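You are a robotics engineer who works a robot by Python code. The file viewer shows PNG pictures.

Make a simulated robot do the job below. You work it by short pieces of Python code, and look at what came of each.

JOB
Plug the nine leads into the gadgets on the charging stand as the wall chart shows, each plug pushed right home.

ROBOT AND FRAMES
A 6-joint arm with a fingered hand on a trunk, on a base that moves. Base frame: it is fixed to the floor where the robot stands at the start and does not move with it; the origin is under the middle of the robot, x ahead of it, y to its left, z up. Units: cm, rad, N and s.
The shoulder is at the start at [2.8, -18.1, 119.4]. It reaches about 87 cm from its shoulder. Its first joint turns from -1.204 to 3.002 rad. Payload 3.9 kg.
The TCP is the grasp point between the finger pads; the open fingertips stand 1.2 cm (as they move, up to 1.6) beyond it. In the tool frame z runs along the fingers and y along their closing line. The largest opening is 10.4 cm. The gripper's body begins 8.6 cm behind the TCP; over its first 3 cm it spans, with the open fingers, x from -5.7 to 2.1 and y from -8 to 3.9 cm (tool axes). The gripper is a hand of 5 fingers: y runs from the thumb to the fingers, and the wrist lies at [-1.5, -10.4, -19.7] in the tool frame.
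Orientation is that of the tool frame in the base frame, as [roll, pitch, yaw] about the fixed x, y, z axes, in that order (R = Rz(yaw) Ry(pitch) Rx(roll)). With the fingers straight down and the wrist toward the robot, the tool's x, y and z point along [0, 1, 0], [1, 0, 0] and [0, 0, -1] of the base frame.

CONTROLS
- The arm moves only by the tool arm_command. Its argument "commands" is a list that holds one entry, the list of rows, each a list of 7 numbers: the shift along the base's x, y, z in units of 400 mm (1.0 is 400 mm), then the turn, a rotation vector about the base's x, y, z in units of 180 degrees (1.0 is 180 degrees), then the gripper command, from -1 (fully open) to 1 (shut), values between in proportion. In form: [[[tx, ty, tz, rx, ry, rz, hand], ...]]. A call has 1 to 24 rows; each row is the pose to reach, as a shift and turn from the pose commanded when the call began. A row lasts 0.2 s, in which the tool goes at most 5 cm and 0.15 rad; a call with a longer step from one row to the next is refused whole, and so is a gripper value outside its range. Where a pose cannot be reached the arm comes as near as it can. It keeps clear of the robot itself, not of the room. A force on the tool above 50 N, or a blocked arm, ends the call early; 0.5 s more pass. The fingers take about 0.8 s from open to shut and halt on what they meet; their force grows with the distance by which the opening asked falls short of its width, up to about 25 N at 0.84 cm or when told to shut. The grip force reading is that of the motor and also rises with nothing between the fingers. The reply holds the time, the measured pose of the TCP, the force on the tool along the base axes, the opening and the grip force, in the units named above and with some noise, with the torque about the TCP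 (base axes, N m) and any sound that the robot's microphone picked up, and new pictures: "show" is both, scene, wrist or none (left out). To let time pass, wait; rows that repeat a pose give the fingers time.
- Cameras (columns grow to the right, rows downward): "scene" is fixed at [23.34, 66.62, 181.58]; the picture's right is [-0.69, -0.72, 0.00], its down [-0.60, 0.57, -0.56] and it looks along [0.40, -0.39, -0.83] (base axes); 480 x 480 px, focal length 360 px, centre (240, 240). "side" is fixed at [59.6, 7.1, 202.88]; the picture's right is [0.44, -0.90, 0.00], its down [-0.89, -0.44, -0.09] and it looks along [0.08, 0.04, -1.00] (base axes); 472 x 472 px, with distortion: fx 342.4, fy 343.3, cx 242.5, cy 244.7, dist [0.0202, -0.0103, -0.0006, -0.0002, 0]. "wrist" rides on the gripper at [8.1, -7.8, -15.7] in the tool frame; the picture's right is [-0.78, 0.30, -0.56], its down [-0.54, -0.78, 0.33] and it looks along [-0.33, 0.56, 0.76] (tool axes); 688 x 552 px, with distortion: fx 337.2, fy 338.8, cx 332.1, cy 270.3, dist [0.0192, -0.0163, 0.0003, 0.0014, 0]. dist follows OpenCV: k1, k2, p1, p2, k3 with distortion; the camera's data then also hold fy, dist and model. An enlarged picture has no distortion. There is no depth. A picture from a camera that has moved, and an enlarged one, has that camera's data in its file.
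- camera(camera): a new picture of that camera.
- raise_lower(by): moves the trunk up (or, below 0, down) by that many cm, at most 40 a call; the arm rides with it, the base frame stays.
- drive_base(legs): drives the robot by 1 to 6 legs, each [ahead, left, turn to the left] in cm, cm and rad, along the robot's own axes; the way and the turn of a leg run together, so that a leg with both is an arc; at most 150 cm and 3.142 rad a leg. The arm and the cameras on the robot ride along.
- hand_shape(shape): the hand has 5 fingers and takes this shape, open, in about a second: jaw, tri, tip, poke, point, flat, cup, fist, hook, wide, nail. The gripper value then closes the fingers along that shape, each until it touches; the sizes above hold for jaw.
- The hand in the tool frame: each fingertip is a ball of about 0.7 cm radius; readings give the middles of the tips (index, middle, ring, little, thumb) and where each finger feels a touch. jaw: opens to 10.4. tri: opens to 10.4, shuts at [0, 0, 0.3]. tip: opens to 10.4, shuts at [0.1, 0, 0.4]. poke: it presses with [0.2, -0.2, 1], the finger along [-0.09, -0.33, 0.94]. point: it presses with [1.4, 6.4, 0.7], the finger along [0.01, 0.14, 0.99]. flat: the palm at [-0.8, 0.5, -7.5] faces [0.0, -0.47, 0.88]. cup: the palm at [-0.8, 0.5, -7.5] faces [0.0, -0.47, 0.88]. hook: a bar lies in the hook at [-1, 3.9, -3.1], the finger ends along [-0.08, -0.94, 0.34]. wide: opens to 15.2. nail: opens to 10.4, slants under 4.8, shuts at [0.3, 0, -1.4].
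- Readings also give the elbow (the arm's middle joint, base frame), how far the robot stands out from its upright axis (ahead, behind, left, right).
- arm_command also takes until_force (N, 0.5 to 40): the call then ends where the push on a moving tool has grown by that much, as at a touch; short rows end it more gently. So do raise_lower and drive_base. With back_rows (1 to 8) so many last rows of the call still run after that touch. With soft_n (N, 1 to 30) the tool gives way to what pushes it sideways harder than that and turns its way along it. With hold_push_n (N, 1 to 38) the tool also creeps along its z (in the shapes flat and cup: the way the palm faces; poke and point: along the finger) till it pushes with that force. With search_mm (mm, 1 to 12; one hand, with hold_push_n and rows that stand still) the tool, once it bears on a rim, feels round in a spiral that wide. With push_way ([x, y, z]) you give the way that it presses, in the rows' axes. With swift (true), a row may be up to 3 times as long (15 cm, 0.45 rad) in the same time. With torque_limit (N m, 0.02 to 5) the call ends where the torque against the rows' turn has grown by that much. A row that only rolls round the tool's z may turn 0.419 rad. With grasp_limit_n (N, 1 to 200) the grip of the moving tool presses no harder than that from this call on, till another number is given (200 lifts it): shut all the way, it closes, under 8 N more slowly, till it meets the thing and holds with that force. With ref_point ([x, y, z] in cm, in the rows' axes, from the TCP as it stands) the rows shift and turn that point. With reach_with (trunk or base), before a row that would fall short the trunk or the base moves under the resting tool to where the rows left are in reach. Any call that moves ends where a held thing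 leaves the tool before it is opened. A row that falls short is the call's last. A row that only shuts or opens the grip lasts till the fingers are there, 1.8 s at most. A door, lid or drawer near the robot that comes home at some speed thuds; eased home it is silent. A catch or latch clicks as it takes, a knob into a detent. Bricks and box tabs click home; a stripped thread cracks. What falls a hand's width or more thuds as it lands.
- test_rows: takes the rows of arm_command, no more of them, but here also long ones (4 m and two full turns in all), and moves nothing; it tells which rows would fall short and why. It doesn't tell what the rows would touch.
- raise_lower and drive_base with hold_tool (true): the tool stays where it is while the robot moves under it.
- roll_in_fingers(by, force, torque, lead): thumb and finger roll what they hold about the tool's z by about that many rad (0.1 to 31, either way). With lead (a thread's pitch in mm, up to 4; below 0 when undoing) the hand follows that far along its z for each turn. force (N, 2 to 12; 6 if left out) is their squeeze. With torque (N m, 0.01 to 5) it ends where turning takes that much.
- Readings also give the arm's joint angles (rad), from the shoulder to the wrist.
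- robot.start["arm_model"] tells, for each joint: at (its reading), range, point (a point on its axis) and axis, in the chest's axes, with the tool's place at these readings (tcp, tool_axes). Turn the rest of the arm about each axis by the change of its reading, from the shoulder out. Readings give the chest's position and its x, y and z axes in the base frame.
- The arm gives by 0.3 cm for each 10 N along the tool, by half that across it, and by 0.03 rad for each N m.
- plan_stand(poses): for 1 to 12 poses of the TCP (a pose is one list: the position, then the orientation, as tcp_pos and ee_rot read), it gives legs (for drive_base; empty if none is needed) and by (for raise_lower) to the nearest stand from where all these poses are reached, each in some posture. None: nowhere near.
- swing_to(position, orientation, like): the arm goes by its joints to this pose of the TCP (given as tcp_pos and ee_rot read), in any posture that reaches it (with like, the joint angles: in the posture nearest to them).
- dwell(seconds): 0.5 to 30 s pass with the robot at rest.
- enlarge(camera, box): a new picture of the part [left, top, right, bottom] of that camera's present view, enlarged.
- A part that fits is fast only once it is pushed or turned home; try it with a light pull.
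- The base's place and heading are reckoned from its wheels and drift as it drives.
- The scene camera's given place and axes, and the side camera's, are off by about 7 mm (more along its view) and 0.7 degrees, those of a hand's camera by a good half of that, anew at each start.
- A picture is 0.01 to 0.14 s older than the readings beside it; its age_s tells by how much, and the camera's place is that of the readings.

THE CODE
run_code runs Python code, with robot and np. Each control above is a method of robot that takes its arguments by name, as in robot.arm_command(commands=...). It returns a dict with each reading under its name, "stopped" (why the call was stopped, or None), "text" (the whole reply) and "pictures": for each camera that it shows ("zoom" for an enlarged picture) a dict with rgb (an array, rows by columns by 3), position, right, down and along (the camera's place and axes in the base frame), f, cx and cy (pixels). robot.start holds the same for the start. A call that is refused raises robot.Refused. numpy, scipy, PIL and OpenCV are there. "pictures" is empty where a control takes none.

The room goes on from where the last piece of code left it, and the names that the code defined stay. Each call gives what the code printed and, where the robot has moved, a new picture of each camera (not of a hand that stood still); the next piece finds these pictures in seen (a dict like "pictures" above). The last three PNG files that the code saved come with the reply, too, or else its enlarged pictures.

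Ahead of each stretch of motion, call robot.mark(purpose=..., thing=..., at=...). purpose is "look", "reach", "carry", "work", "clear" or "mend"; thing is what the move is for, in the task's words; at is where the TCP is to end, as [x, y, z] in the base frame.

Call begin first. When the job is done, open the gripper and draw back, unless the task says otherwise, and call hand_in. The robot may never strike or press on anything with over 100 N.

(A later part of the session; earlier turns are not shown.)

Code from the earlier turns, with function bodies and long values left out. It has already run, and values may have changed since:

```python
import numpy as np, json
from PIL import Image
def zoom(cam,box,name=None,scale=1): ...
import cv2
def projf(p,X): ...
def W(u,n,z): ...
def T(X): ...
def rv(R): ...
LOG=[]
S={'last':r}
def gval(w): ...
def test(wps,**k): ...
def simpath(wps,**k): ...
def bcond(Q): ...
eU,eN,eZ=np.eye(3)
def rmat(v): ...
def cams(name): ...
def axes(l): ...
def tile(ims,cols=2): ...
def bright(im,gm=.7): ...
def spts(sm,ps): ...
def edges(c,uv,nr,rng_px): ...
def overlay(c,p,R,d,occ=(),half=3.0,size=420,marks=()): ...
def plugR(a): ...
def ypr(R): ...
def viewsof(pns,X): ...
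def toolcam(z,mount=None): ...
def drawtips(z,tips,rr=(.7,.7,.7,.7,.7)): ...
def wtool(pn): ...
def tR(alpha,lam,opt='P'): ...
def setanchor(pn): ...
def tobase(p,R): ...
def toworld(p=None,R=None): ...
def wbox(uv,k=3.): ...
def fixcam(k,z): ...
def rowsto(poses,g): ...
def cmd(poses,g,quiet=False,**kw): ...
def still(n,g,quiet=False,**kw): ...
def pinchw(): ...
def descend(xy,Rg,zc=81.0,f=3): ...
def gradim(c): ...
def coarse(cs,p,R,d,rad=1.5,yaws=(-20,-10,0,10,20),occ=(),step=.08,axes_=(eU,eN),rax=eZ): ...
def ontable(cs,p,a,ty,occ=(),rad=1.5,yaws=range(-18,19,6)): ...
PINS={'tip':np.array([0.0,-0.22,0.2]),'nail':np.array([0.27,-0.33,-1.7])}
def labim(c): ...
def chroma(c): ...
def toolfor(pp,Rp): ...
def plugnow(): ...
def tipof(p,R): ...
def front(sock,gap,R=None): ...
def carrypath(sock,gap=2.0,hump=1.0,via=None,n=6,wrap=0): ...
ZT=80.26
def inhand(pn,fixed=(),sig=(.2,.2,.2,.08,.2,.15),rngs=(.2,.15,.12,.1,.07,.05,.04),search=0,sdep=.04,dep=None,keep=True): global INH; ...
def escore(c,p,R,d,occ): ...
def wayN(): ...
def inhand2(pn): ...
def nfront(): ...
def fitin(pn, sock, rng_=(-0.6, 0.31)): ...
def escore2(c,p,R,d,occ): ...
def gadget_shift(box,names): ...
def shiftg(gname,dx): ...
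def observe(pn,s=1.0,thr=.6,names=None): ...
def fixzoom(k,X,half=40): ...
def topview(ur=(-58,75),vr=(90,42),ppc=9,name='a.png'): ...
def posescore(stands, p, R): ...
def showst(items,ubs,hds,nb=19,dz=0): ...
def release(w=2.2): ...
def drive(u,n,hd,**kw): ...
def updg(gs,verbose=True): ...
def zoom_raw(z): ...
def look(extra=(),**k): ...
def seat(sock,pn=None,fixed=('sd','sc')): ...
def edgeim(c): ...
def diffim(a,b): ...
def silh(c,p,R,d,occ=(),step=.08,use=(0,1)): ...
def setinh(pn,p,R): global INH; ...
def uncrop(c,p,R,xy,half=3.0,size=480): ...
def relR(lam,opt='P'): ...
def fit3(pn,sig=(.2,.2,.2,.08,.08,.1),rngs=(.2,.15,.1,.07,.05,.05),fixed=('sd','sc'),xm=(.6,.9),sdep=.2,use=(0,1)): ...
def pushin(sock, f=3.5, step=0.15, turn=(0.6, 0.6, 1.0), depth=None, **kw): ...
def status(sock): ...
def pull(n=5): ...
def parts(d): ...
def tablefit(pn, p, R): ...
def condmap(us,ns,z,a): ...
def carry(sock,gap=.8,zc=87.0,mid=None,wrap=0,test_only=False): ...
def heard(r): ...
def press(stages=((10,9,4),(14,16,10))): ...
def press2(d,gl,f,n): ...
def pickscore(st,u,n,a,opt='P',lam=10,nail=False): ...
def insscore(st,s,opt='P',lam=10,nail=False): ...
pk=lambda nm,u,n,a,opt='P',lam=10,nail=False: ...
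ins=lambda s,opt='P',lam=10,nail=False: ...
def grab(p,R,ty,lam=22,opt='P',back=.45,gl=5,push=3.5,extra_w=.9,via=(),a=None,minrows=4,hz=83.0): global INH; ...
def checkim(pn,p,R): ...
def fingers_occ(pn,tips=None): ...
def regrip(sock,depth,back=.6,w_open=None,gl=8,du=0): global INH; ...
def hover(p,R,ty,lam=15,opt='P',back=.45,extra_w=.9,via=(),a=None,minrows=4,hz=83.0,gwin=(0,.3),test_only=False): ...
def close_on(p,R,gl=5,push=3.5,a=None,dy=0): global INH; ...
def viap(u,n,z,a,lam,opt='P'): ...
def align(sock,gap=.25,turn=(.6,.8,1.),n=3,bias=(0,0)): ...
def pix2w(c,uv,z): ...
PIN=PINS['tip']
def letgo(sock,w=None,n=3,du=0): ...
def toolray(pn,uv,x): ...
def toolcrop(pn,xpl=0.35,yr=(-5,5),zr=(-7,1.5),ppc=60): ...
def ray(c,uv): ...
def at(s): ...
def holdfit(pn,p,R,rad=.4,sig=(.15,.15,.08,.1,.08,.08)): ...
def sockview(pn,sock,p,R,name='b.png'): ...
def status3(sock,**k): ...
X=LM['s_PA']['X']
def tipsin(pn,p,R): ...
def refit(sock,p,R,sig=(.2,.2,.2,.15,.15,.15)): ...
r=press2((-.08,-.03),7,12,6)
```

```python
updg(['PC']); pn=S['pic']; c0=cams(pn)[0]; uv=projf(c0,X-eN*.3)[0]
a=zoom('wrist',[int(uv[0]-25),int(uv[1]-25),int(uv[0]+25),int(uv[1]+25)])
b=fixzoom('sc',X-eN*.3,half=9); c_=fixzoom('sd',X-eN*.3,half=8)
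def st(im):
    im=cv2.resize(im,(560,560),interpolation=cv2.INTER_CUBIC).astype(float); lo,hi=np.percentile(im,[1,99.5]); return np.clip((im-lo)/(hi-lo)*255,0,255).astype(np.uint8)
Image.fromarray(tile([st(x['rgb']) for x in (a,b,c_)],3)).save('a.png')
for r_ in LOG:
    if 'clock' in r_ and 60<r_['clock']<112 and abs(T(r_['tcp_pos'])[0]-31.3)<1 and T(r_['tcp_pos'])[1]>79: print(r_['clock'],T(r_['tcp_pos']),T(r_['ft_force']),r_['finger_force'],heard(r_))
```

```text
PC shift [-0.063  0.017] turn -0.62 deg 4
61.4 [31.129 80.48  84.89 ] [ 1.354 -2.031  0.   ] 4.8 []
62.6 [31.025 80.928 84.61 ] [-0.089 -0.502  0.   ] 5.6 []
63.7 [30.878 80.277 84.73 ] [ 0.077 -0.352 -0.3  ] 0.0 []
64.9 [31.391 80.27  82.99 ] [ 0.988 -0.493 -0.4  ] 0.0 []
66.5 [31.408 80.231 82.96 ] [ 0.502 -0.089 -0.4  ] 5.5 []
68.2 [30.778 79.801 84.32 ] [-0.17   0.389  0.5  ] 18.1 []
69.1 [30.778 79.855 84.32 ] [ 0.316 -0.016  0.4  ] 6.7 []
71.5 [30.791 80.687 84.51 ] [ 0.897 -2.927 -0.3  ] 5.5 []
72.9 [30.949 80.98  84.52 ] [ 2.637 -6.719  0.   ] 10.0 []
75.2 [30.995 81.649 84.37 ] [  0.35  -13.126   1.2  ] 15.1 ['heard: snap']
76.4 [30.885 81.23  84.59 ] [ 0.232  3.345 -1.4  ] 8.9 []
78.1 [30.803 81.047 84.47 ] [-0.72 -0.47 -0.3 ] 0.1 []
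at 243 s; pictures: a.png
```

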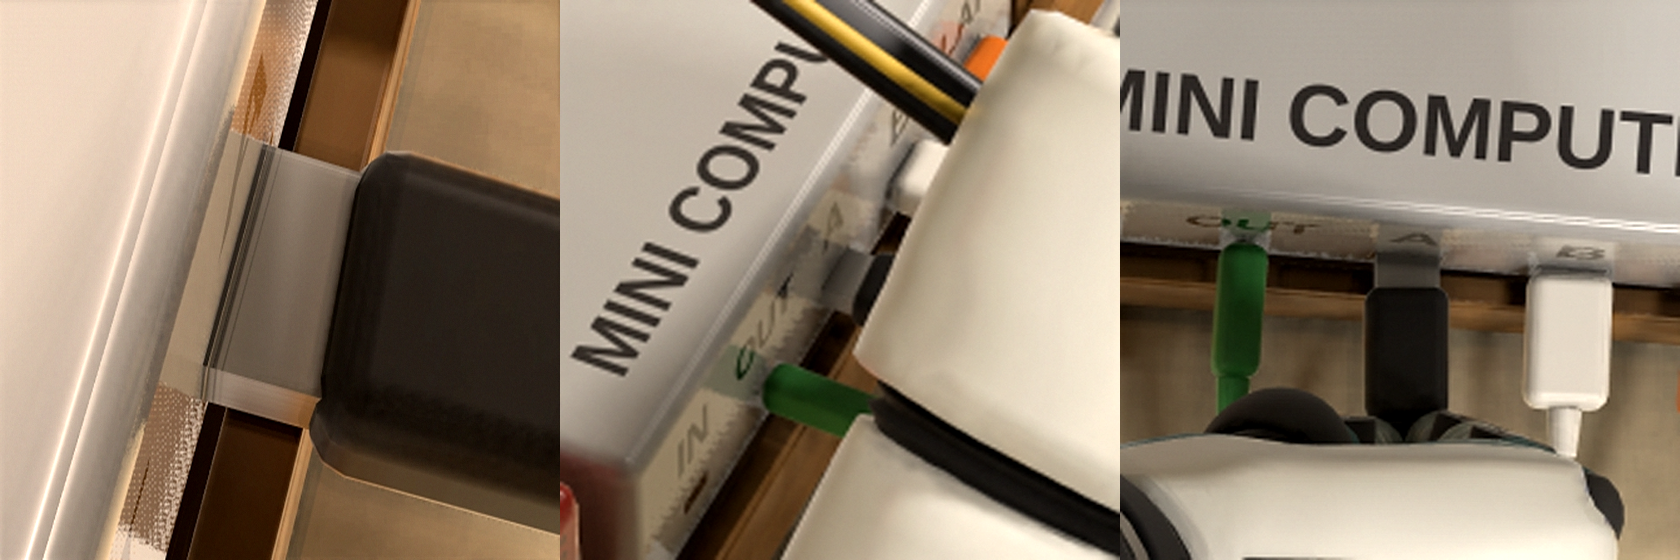

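```python
def press3(dl,rot,gl,f,n,nr=2):
    pw_,Rw=toworld(); c=pinchw(); poses=[]
    for i in range(1,n+1):
        k=min(1,i/nr); Q_=rmat(np.radians(np.array(rot,float))*k); poses.append(tobase(c+Q_@(pw_-c)+np.array([dl[0],0,dl[1]])*k,Q_@Rw))
    r=cmd(poses,1.0,quiet=True,grasp_limit_n=gl,hold_push_n=f,push_way=wayN())
    print('t',r['clock'],'tcp',T(r['tcp_pos']),'F',T(r['ft_force']),'mean',T(r['mean force']) if 'mean force' in r else None,'gf',r['finger_force'],'tips',r['fingertips'][0],r['fingertips'][4],heard(r),r['stopped']); return r
r=press3((-.33,.08),(0,-3.5,-2),7,11,6); print(r.get('touch'))
p,R=refit('PA',*plugnow(),sig=(.3,.15,.15,.06,.1,.1))
```

```text
t 244.8 tcp [27.796 79.173 84.45 ] F [ 2.7   -9.857 -0.1  ] mean [  1.898 -10.263   0.31 ] gf 5.3 tips [0.24, 0.66, 0.41] [-0.26, -0.71, 0.36] [] None
[[0.31, 0.33, 0.75], None, None, None, [-0.14, -0.26, 0.6]]
w89 n 9 jit [ 0.02   0.061  0.06  -0.001 -0.001 -0.001] tool [28.17  79.384 84.56 ]
[28.3   81.28  84.103] [0.4 3.8 3.8] [0.9, 0.55, 0.12] tip-socket [-0.002  0.431 -0.002] tips [-1.711 -0.514  0.565 -1.985  0.868  0.186]
at 245 s; pictures: scene, wrist, side, a.png
```

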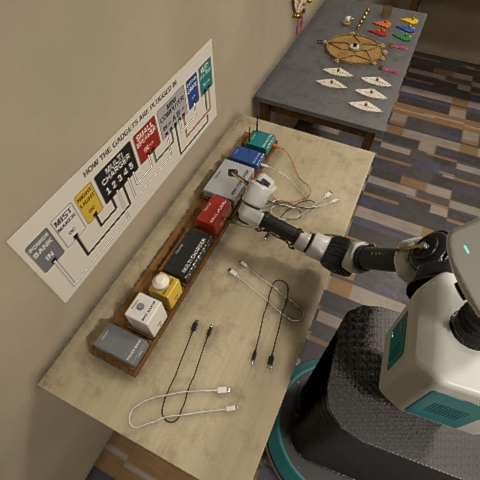

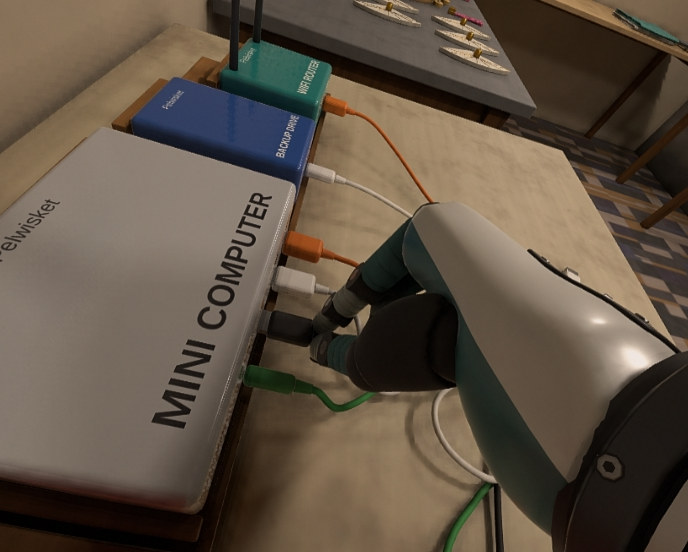

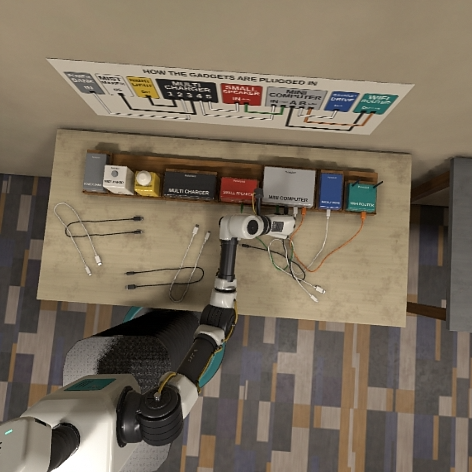

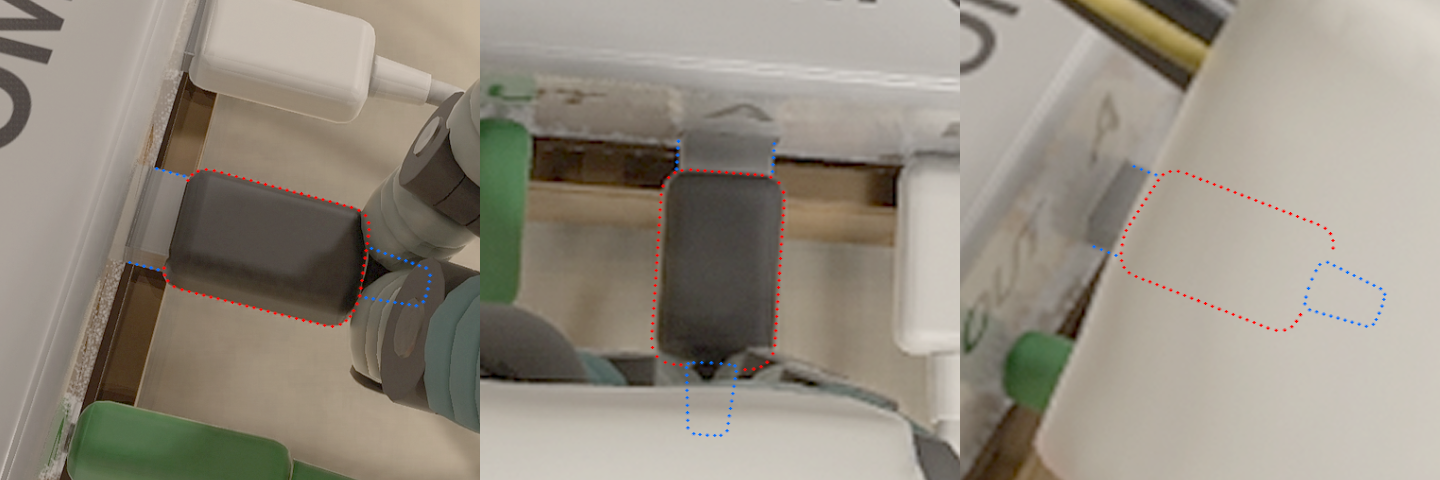

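```python
x0=pinchw(); pw_,R0=toworld(); Rg=tR(0,20); x=p-R[:,0]*.72; x[2]-=.03; print(x0,x)
gv=gval(2.1)
def mid(xx,k): Rk=rmat(rv(Rg@R0.T)*k)@R0; return tobase(np.array(xx)-Rk@PIN,Rk)
poses=[mid(x0+[0,-.25,-.05],0),mid([x[0],x0[1]-.3,x[2]+.1],.5),mid([x[0],x0[1]-.15,x[2]],1),mid([x[0],x0[1]+.5,x[2]],1),mid(x,1),mid(x,1)]
r=cmd(poses,gv); print(r['fingertips'])
p,R=refit('PA',p,R,sig=(.2,.15,.15,.06,.1,.1))
```

```text
[28.12  79.457 84.394] [28.305 80.562 84.026]
t 246.5 tcp [27.881 80.739 84.37 ] F [ 1.034 -1.477  2.3  ] w 2.11 gf 0.1 q [ 0.581  0.438  1.248 -0.25  -1.435  1.616] stop None
    ['touch: [[-0.03, 2.52, 0.07], -, -, -, [-0.06, -2.66, -0.05]]', "joints allow a turn about the tool's z of: [1.047, -2.793]"]
[[-0.04, 1.76, 0.38], [-0.86, -0.4, -4.71], [-2.52, -0.77, -5.47], [-3.74, -0.77, -6.23], [0.15, -1.54, 0.35]]
w90 n 10 jit [ 0.037  0.028  0.106  0.001 -0.001  0.002] tool [28.188 80.899 84.306]
[28.434 81.343 84.059] [1.5 2.4 5.6] [0.75, 0.24, 0.28] tip-socket [ 0.087  0.496 -0.102] tips [-0.477 -1.478  0.216 -0.248  1.811 -0.021]
at 247 s; pictures: scene, wrist, side, a.png
```

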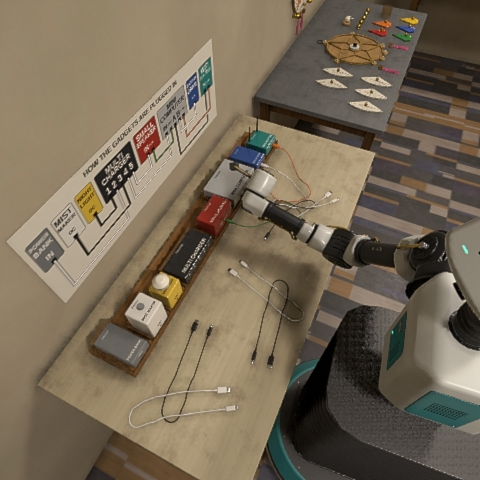

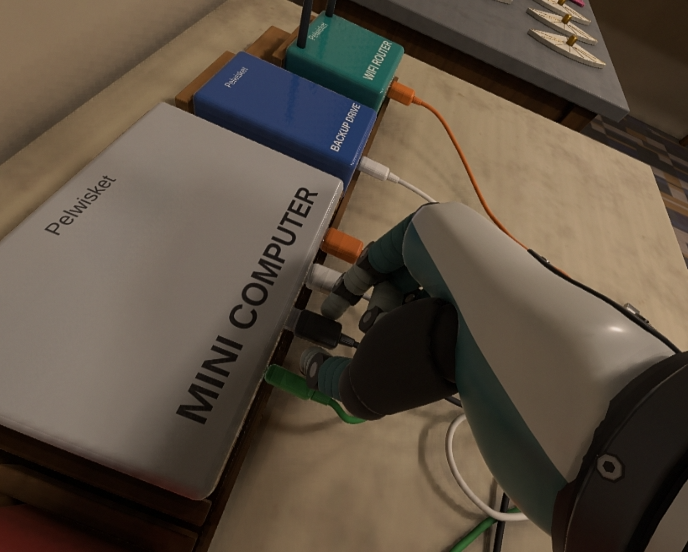

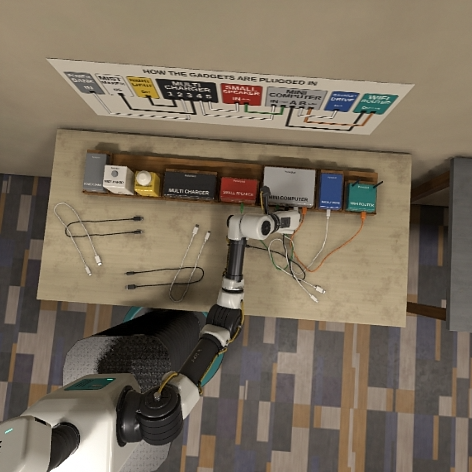

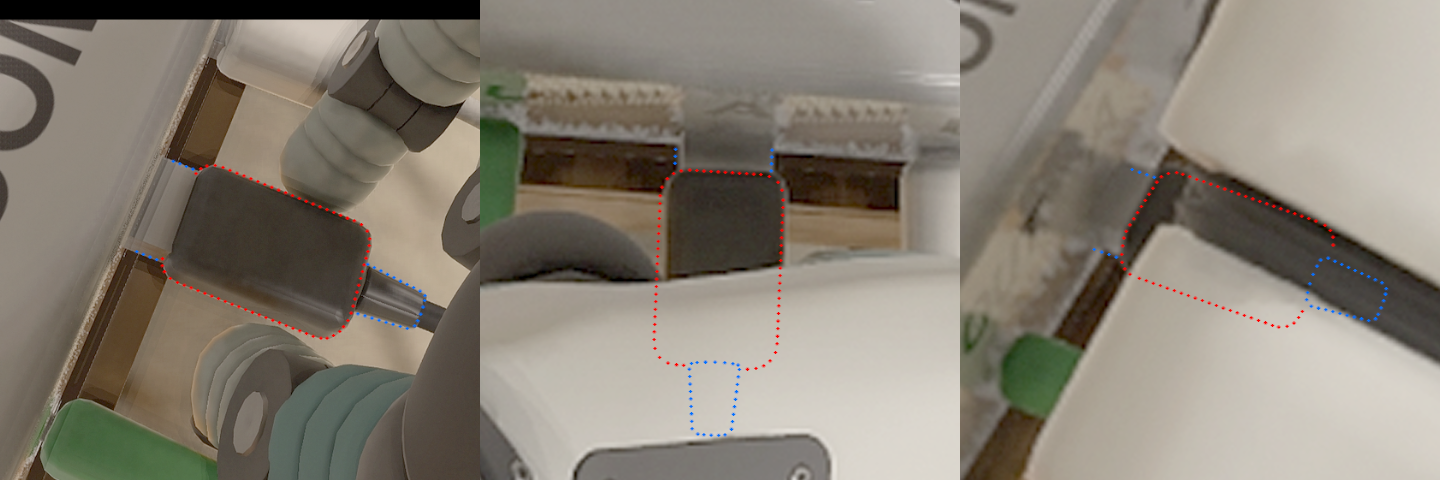

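```python
pw_,Rw=toworld()
r=cmd([tobase(pw_+[.05,-.35,-.03],Rw)]*3,[S['g'],S['g'],1.0],grasp_limit_n=9); print(r['fingertips'])
pn=look(extra=[p]); setinh(pn,p,R); p,R=refit('PA',p,R,sig=(.2,.15,.15,.06,.1,.06))
```

```text
t 248.5 tcp [27.833 80.425 83.91 ] F [1.466 0.179 0.6  ] w 1.02 gf 9.1 q [ 0.567  0.44   1.262 -0.246 -1.438  1.623] stop None
    ['mean force: [1.25, -1.47, 1.56]', 'touch: [[0.1, 0.87, 0.5], -, -, -, [0.12, -0.79, 0.25]]', "joints allow a turn about the tool's z of: [1.047, -2.793]"]
[[0.09, 1.29, 0.54], [-0.93, -0.28, -5.32], [-2.43, -0.66, -5.99], [-3.53, -0.78, -6.73], [0.16, -1.25, 0.29]]
w91 n 10 jit [-0.147  0.005 -0.025  0.001 -0.     0.002] tool [28.189 80.603 84.009]
w92 n 10 jit [-0.147  0.005 -0.025  0.001 -0.     0.002] tool [28.189 80.603 84.009]
[28.261 81.337 84.005] [-4.2  2.4  6.6] [0.68, 0.35, 0.39] tip-socket [ 0.136  0.485 -0.153] tips [-0.482 -1.268 -0.133 -0.696  1.276 -0.157]
at 248 s; pictures: scene, wrist, side, a.png
```

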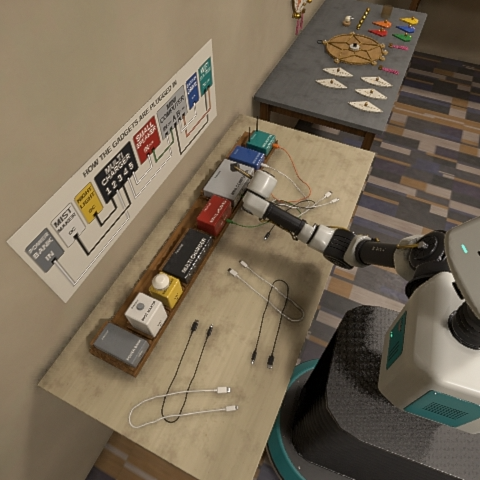

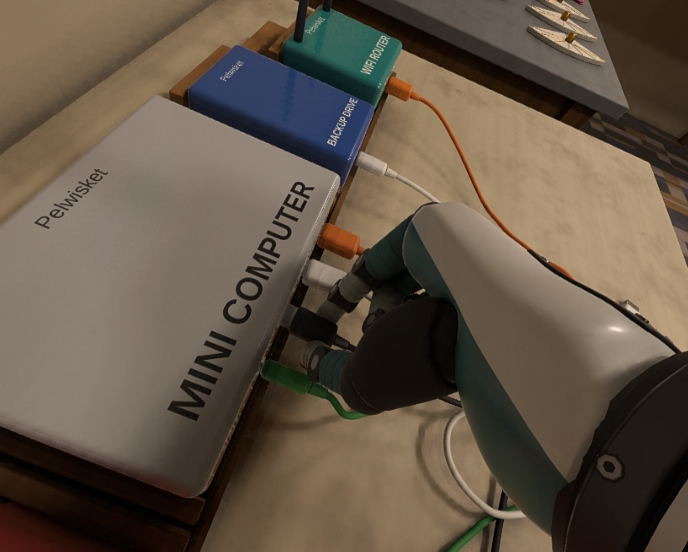

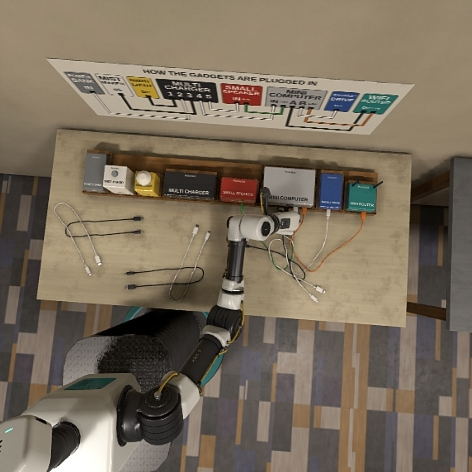

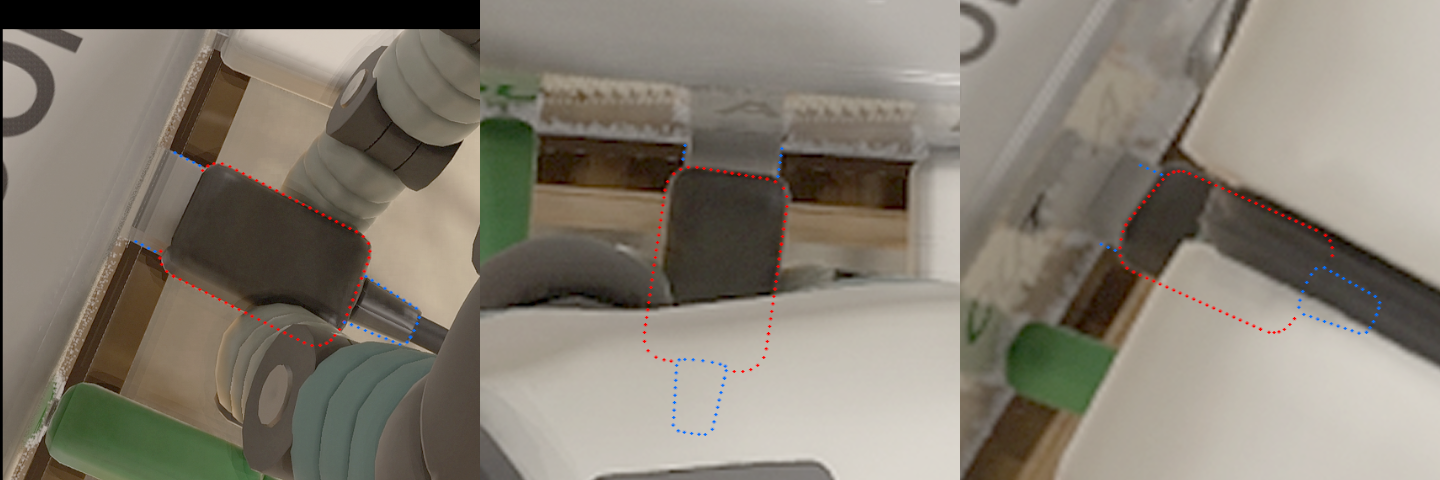

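```python
r=press2((-.03,.25),17,15,10); print(r.get('touch'))
p,R=status('PA')
```

```text
t 250.8 tcp [27.698 81.261 84.01 ] F [  3.236 -11.784   0.7  ] mean [  2.488 -11.857  -0.72 ] gf 17.1 tips [-0.01, 1.13, 0.43] [-0.03, -1.14, 0.16] [] None
[[0.07, 0.93, 0.56], None, None, None, [-0.14, -0.59, 0.11]]
PC shift [-0.004  0.109] turn -0.01 deg 4
w93 n 10 jit [-0.02   0.138  0.134  0.     0.001  0.001] tool [28.272 81.369 84.132]
fit 4.14 [28.361 81.736 84.02 ] [-3.7  0.6  4.7] tip-socket [ 0.113  0.794 -0.209] depth by centre 0.80 of 0.93 [0.87] inhand [0.307 0.089 0.231]
at 251 s; pictures: scene, wrist, side, a.png
```

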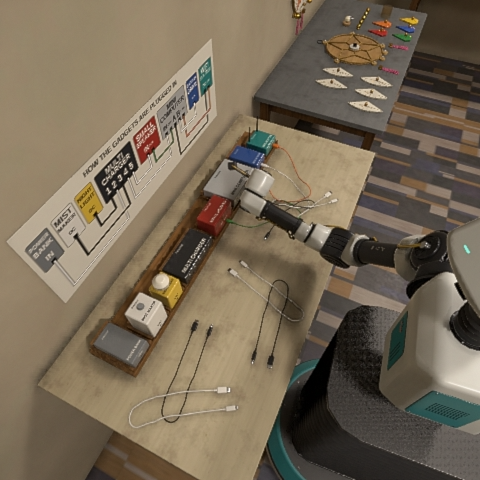

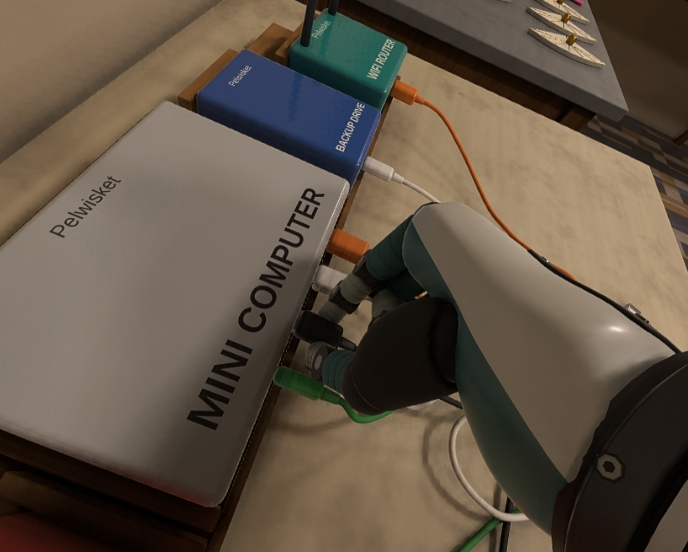

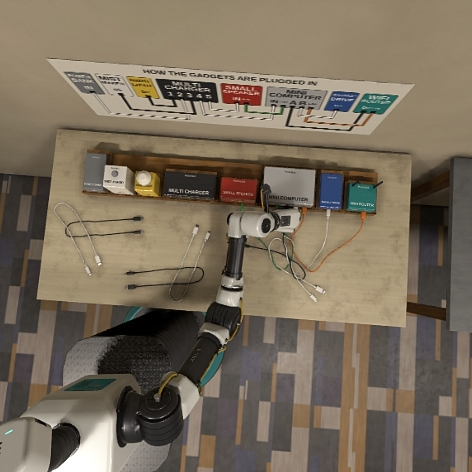

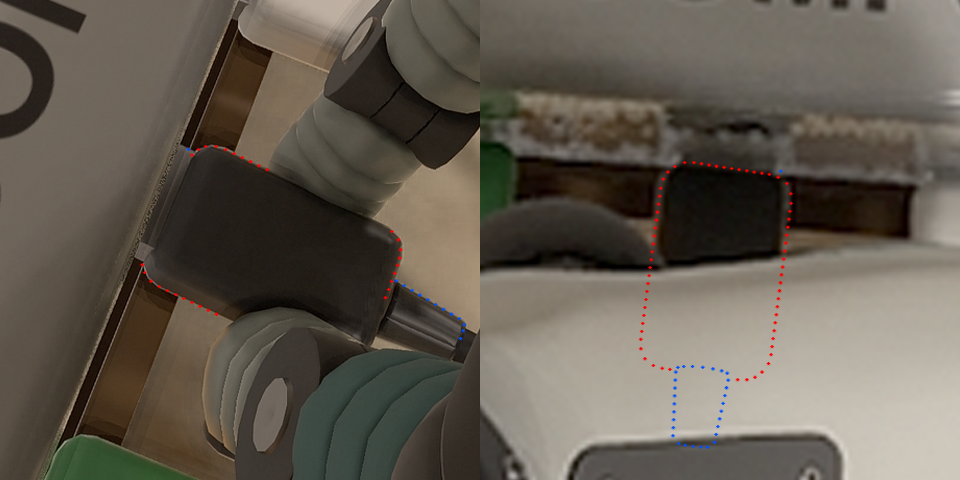

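```python
r=press2((.18,.08),20,18,7); print(r.get('touch'))
p,R=status('PA')
```

```text
t 252.4 tcp [27.976 81.313 84.31 ] F [ -0.461 -16.03    0.5  ] mean [ -0.068 -15.024   0.22 ] gf 19.7 tips [-0.06, 1.22, 0.5] [-0.09, -1.28, 0.28] ['heard: snap'] None
[[-0.03, 0.82, 0.37], None, None, None, [-0.09, -0.8, 0.32]]
PC shift [-0.003  0.11 ] turn -0.02 deg 4
w94 n 10 jit [ 0.005  0.095 -0.067 -0.002  0.    -0.001] tool [28.364 81.626 84.227]
fit 3.88 [28.422 81.852 84.079] [-0.3  2.1  4. ] tip-socket [ 0.043  0.912 -0.091] depth by centre 0.91 of 0.93 [0.83] inhand [0.162 0.059 0.216]
at 252 s; pictures: scene, wrist, side, a.png
```

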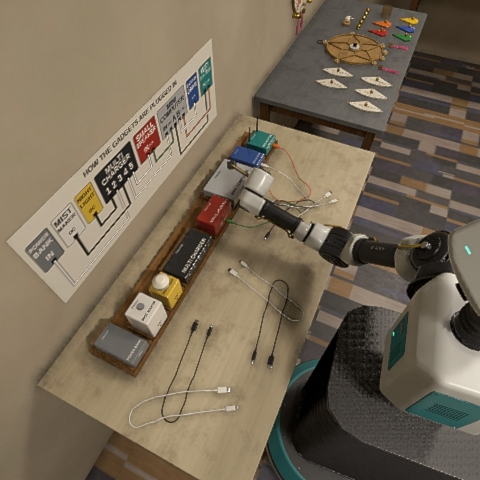

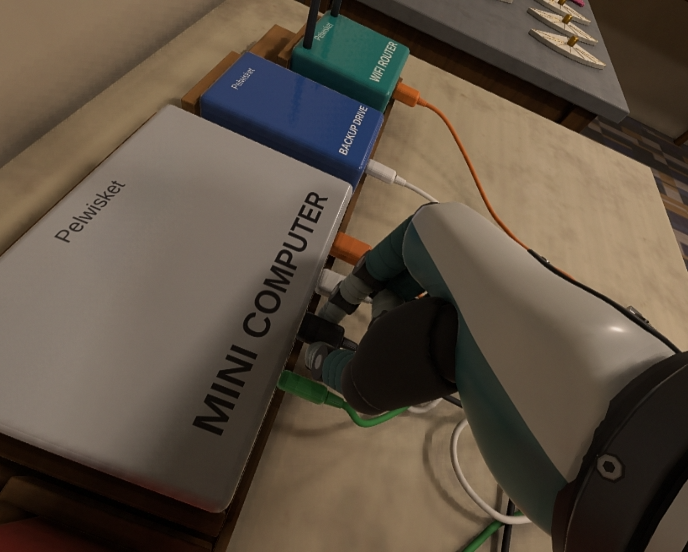

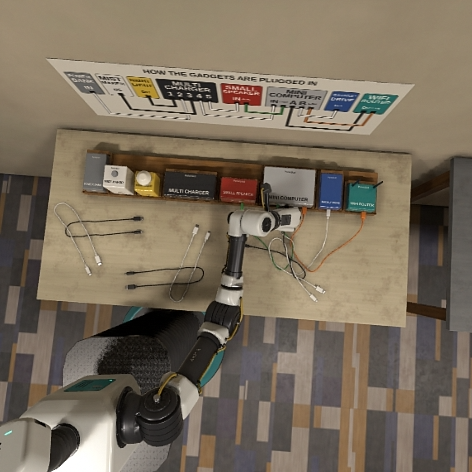

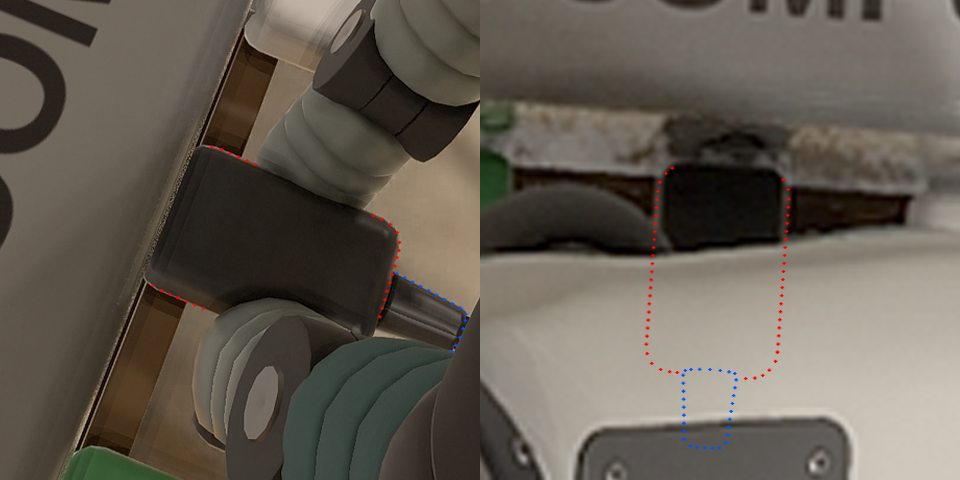

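```python
r=pull(6); p,R=status('PA')
m,im=topview((-10,62),(42,90),16,'top.png')
```

```text
t 253.8 tcp [27.84  80.744 84.3  ] F [ 0.43   4.126 -1.4  ] w 1.05 gf 8.7 q [ 0.578  0.442  1.257 -0.243 -1.436  1.616] stop None
    ['mean force: [-2.52, -1.2, -0.86]', 'touch: [[0.2, 0.7, 0.44], -, -, -, [0.38, -0.93, 0.22]]', "joints allow a turn about the tool's z of: [1.047, -2.793]"]
PC shift [-0.006  0.073] turn -0.04 deg 4
w95 n 10 jit [-0.102 -0.02   0.124  0.001 -0.    -0.   ] tool [28.275 81.002 84.266]
fit 3.94 [28.205 81.738 84.277] [-3.6  5.3  5.3] tip-socket [-0.042  0.823  0.229] depth by centre 0.84 of 0.93 [0.86] inhand [ 0.694 -0.064  0.247]
at 254 s; pictures: scene, wrist, side, a.png, top.png
```

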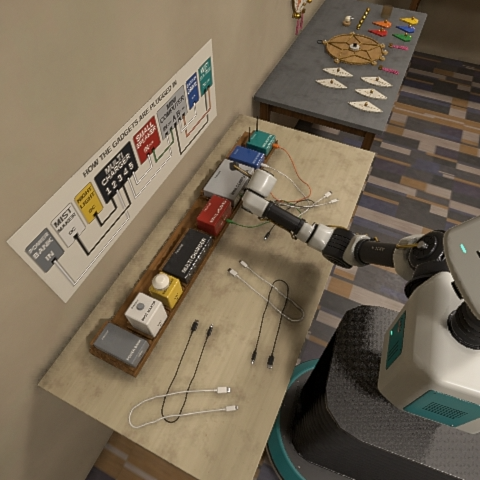

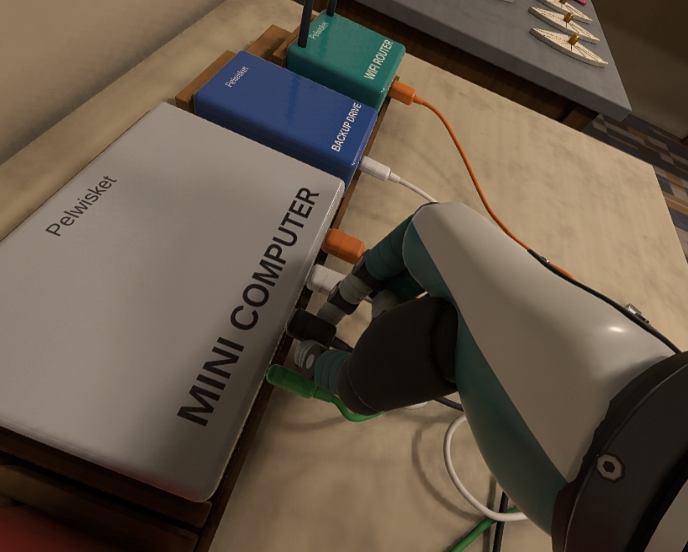

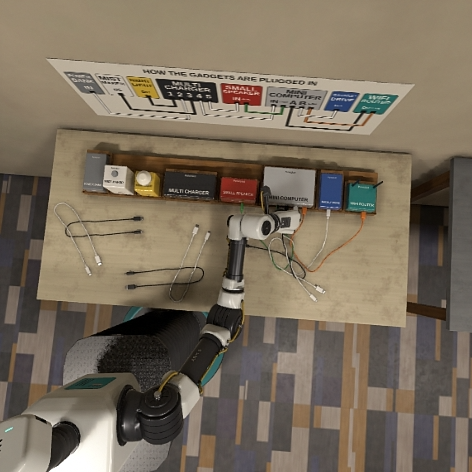

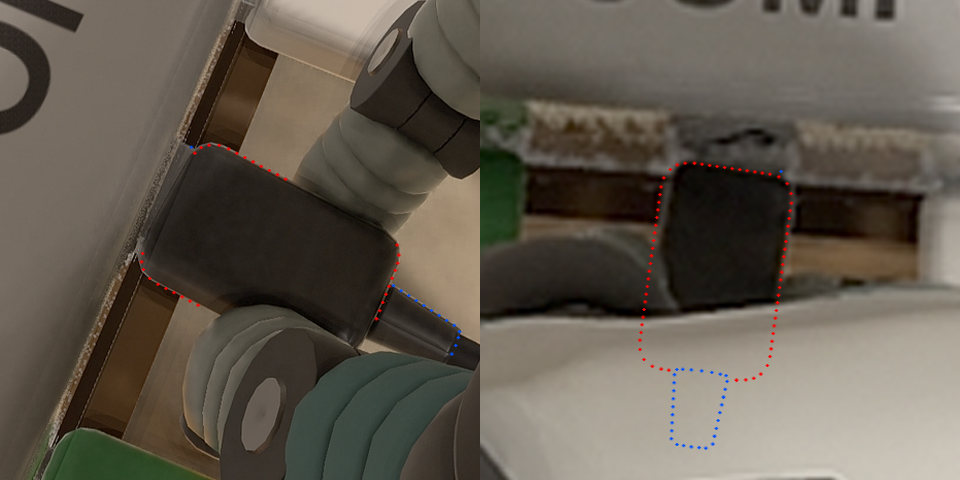

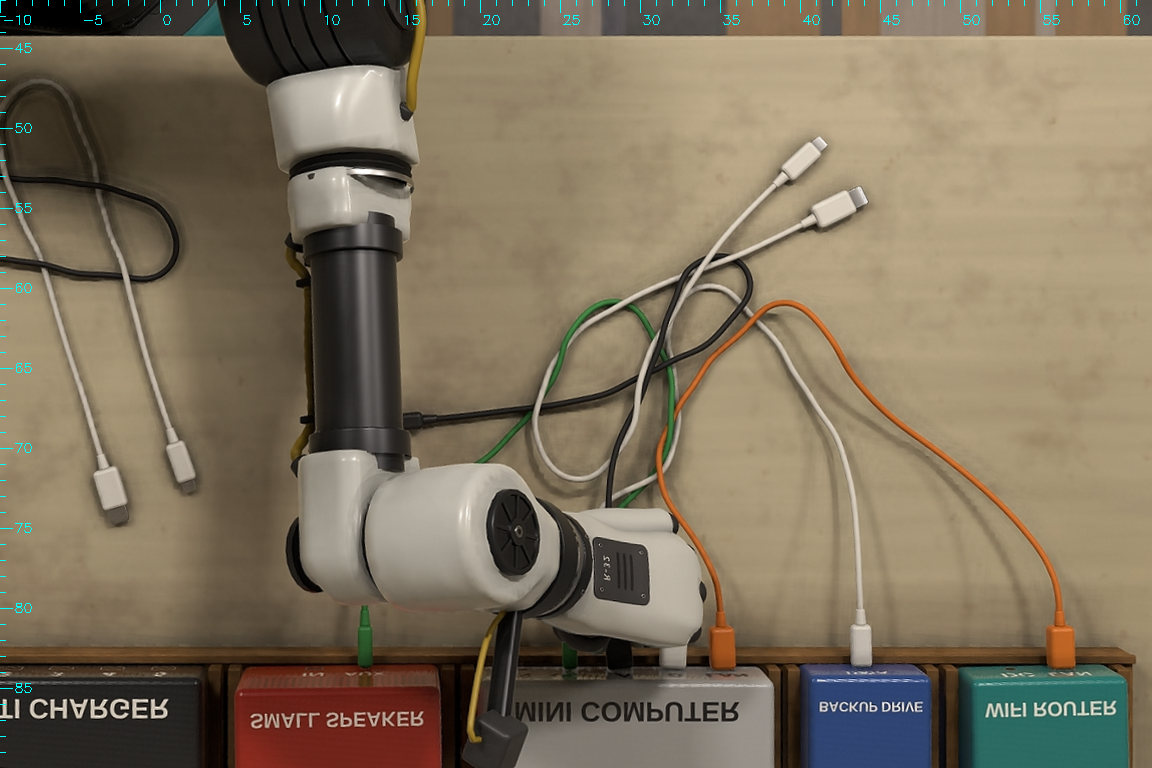

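```python
m2,im=topview((20,42),(55,76),48,None); 
b=fixzoom('sc',[30,64,81],half=30)
Image.fromarray(bright(im)).save('a.png'); Image.fromarray(bright(cv2.resize(b['rgb'],(1000,1000),interpolation=cv2.INTER_CUBIC))).save('b.png')
```

```text
at 254 s; pictures: a.png, b.png
```

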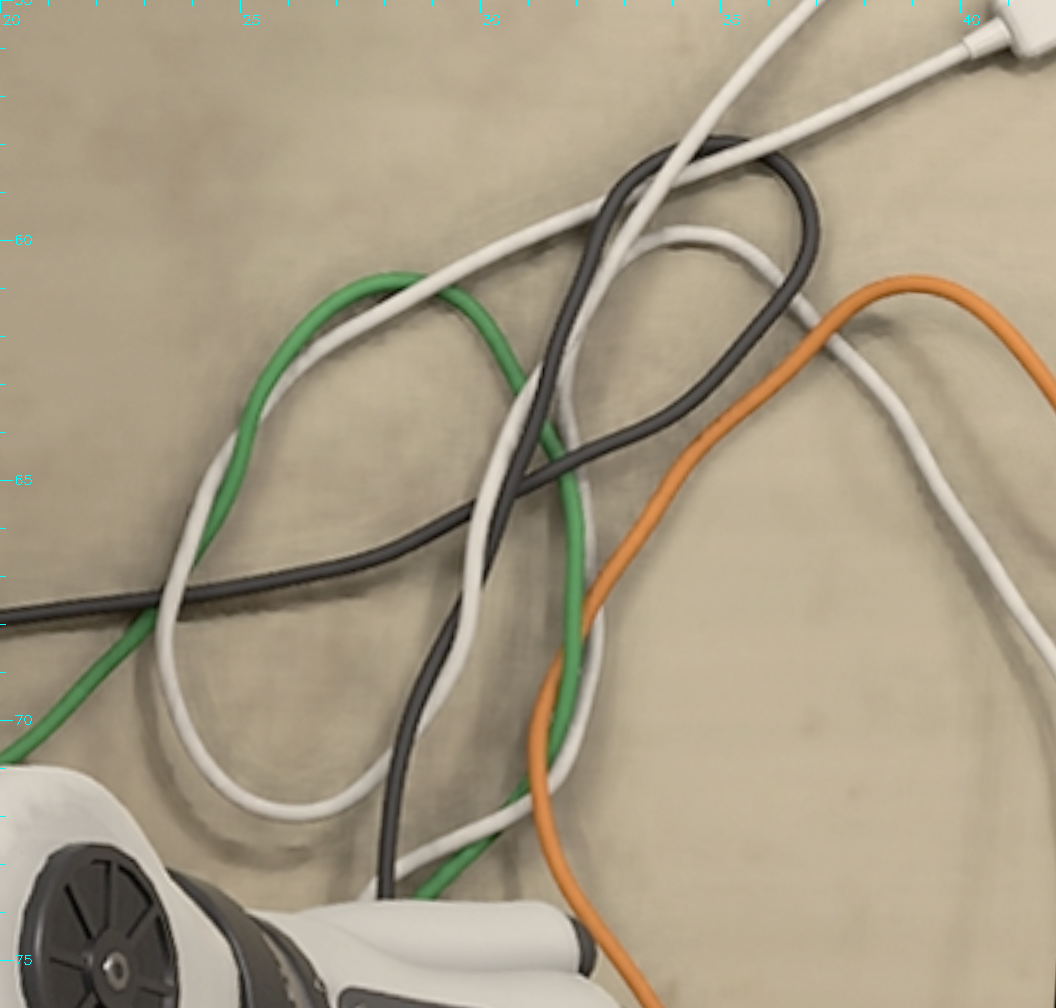

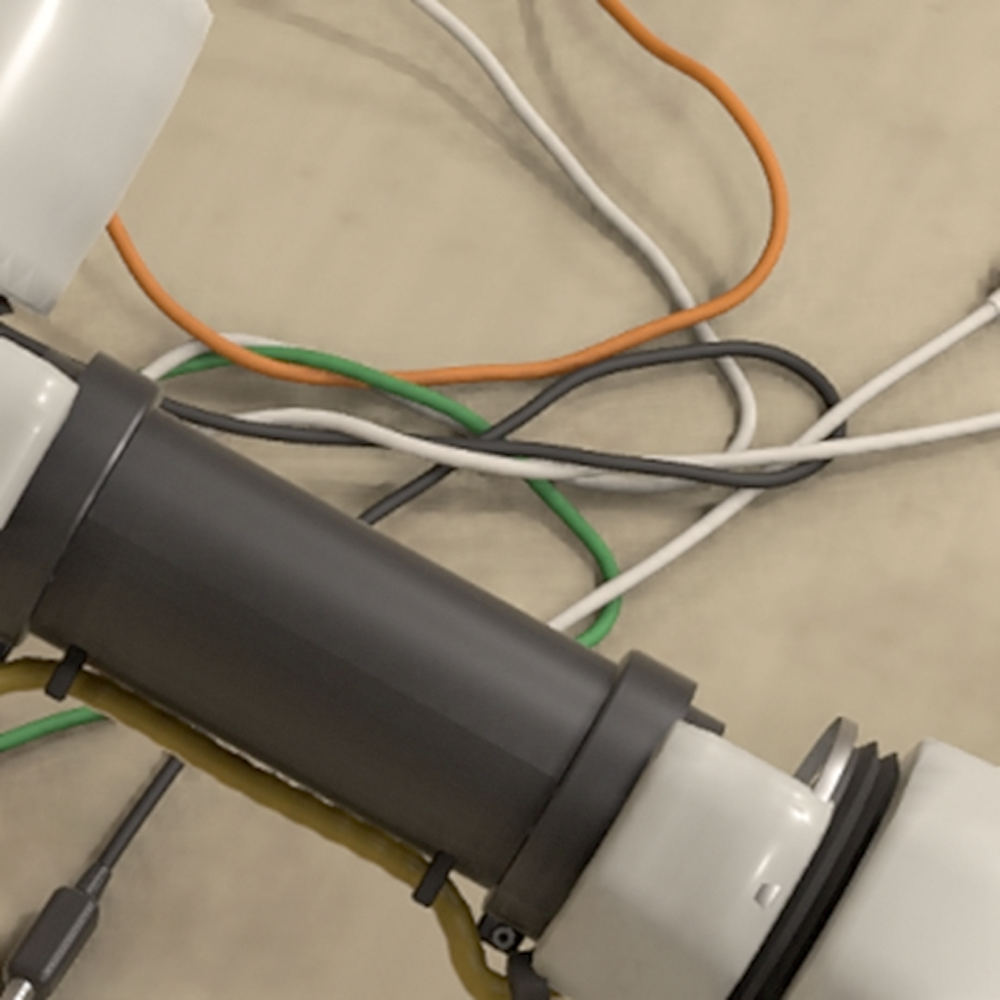

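```python
trk=np.array([[24.4,64.9],[23.7,67.2],[23.4,68.5],[23.65,69.9],[24.4,71.2],[25.4,71.9],[26.4,72.05],[27.3,71.7],[28.0,71.0]])
c0=cams('w95')[0]; z_=zoom('wrist',[410,390,560,540]); cz=dict(z_)
for k in ('position','right','down','along'): cz[k]=c0[k]
f_=900/cz['rgb'].shape[1]; big=bright(cv2.resize(cz['rgb'],None,fx=f_,fy=f_,interpolation=cv2.INTER_CUBIC)).copy()
for z,col in ((81,(255,0,0)),(81.5,(255,255,0)),(82,(0,255,255)),(82.5,(255,0,255)),(83,(0,0,255))):
    for t in trk:
        P_=np.r_[t,ZT+.45]; o=m2['position']; Q_=o+(P_-o)*(z-o[2])/(P_[2]-o[2]); cv2.circle(big,tuple(int(x) for x in projf(cz,Q_)[0]*f_),3,col,-1)
Image.fromarray(big).save('a.png')
```

```text
at 254 s; pictures: a.png
```

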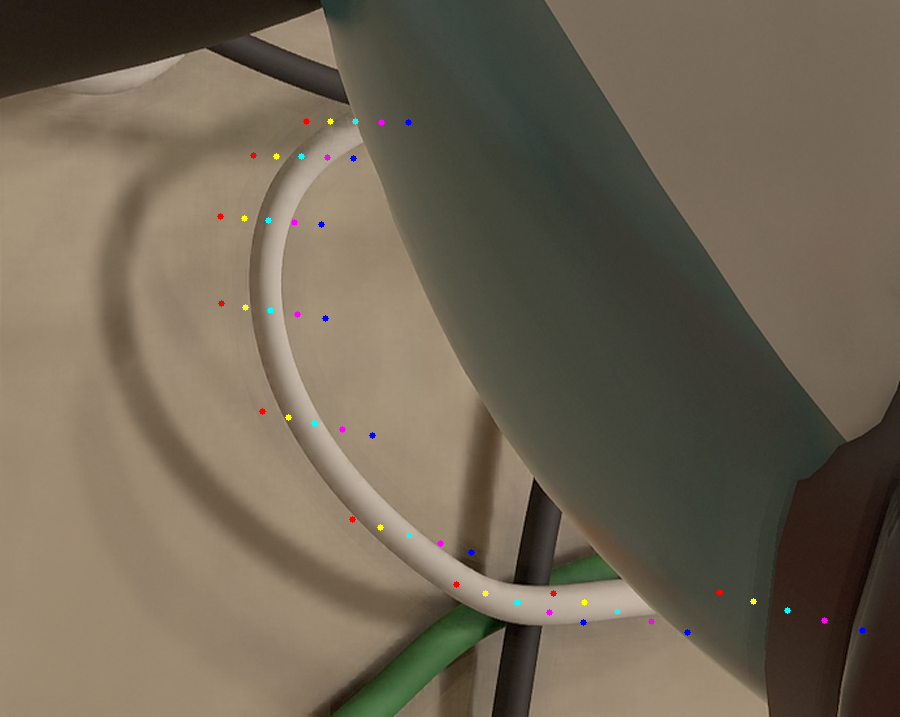

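```python
pw_,Rw=toworld()
Rg=tR(-28,10); tgt=tobase(np.array([23.9,70.3,86.3]),Rg)
wps=[tobase(pw_+[0.1,-.4,2.6],Rw),tgt]
low=tobase(np.array([23.9,70.5,81.0])-Rg@PINS['nail'],Rg)
Q=simpath(wps+[low]); print(bcond(Q).max(),test(wps+[low]))
for e in ([21,74,92,-20],[19,72,105,0],[16,68,116,10]):
    Rr=tR(e[3],10); t=tobase(np.array(e[:3])-Rr@PINS['nail'],Rr); wps2=wps+[low,t]; Q=simpath(wps2); print(e,bcond(Q).max())
```

```text
rows 7 err 0.0385 margin 0.00 min|j6| 1.43 maxstep 0.18 end [ 0.481  0.332  1.322 -0.364 -1.884  1.965]
-0.3616969425579954 would fall short: row 5 (row 5: joint 5 at its end (1 is at the shoulder); short by 0.7 cm and 0.052 rad; another posture of the arm reaches the last pose; with reach_with the robot looks for a place from which the rows are in reach)
fingertips at the last pose, as now bent (base frame): [[73.9, 2.3, 79.0], [72.1, 3.8, 85.0], [70.3, 4.2, 85.4], [69.1, 4.4, 85.6], [74.6, 4.7, 79.2]]
rows 11 err 0.0271 margin 0.00 min|j6| 1.43 maxstep 0.16 end [ 0.662  0.296  1.423 -0.471 -2.007  1.69 ]
[21, 74, 92, -20] -0.3616969425579954
rows 21 err 0.2533 margin 0.00 min|j6| 1.43 maxstep 0.12 end [ 0.787  0.34   1.749 -0.469 -2.007  1.191]
[19, 72, 105, 0] -0.3616969425579954
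rows 30 err 0.5136 margin 0.00 min|j6| 1.43 maxstep 0.17 end [ 1.064  0.275  1.873 -0.668 -2.007  0.736]
[16, 68, 116, 10] -0.30898179051887636
at 254 s; pictures: scene, wrist, side
```

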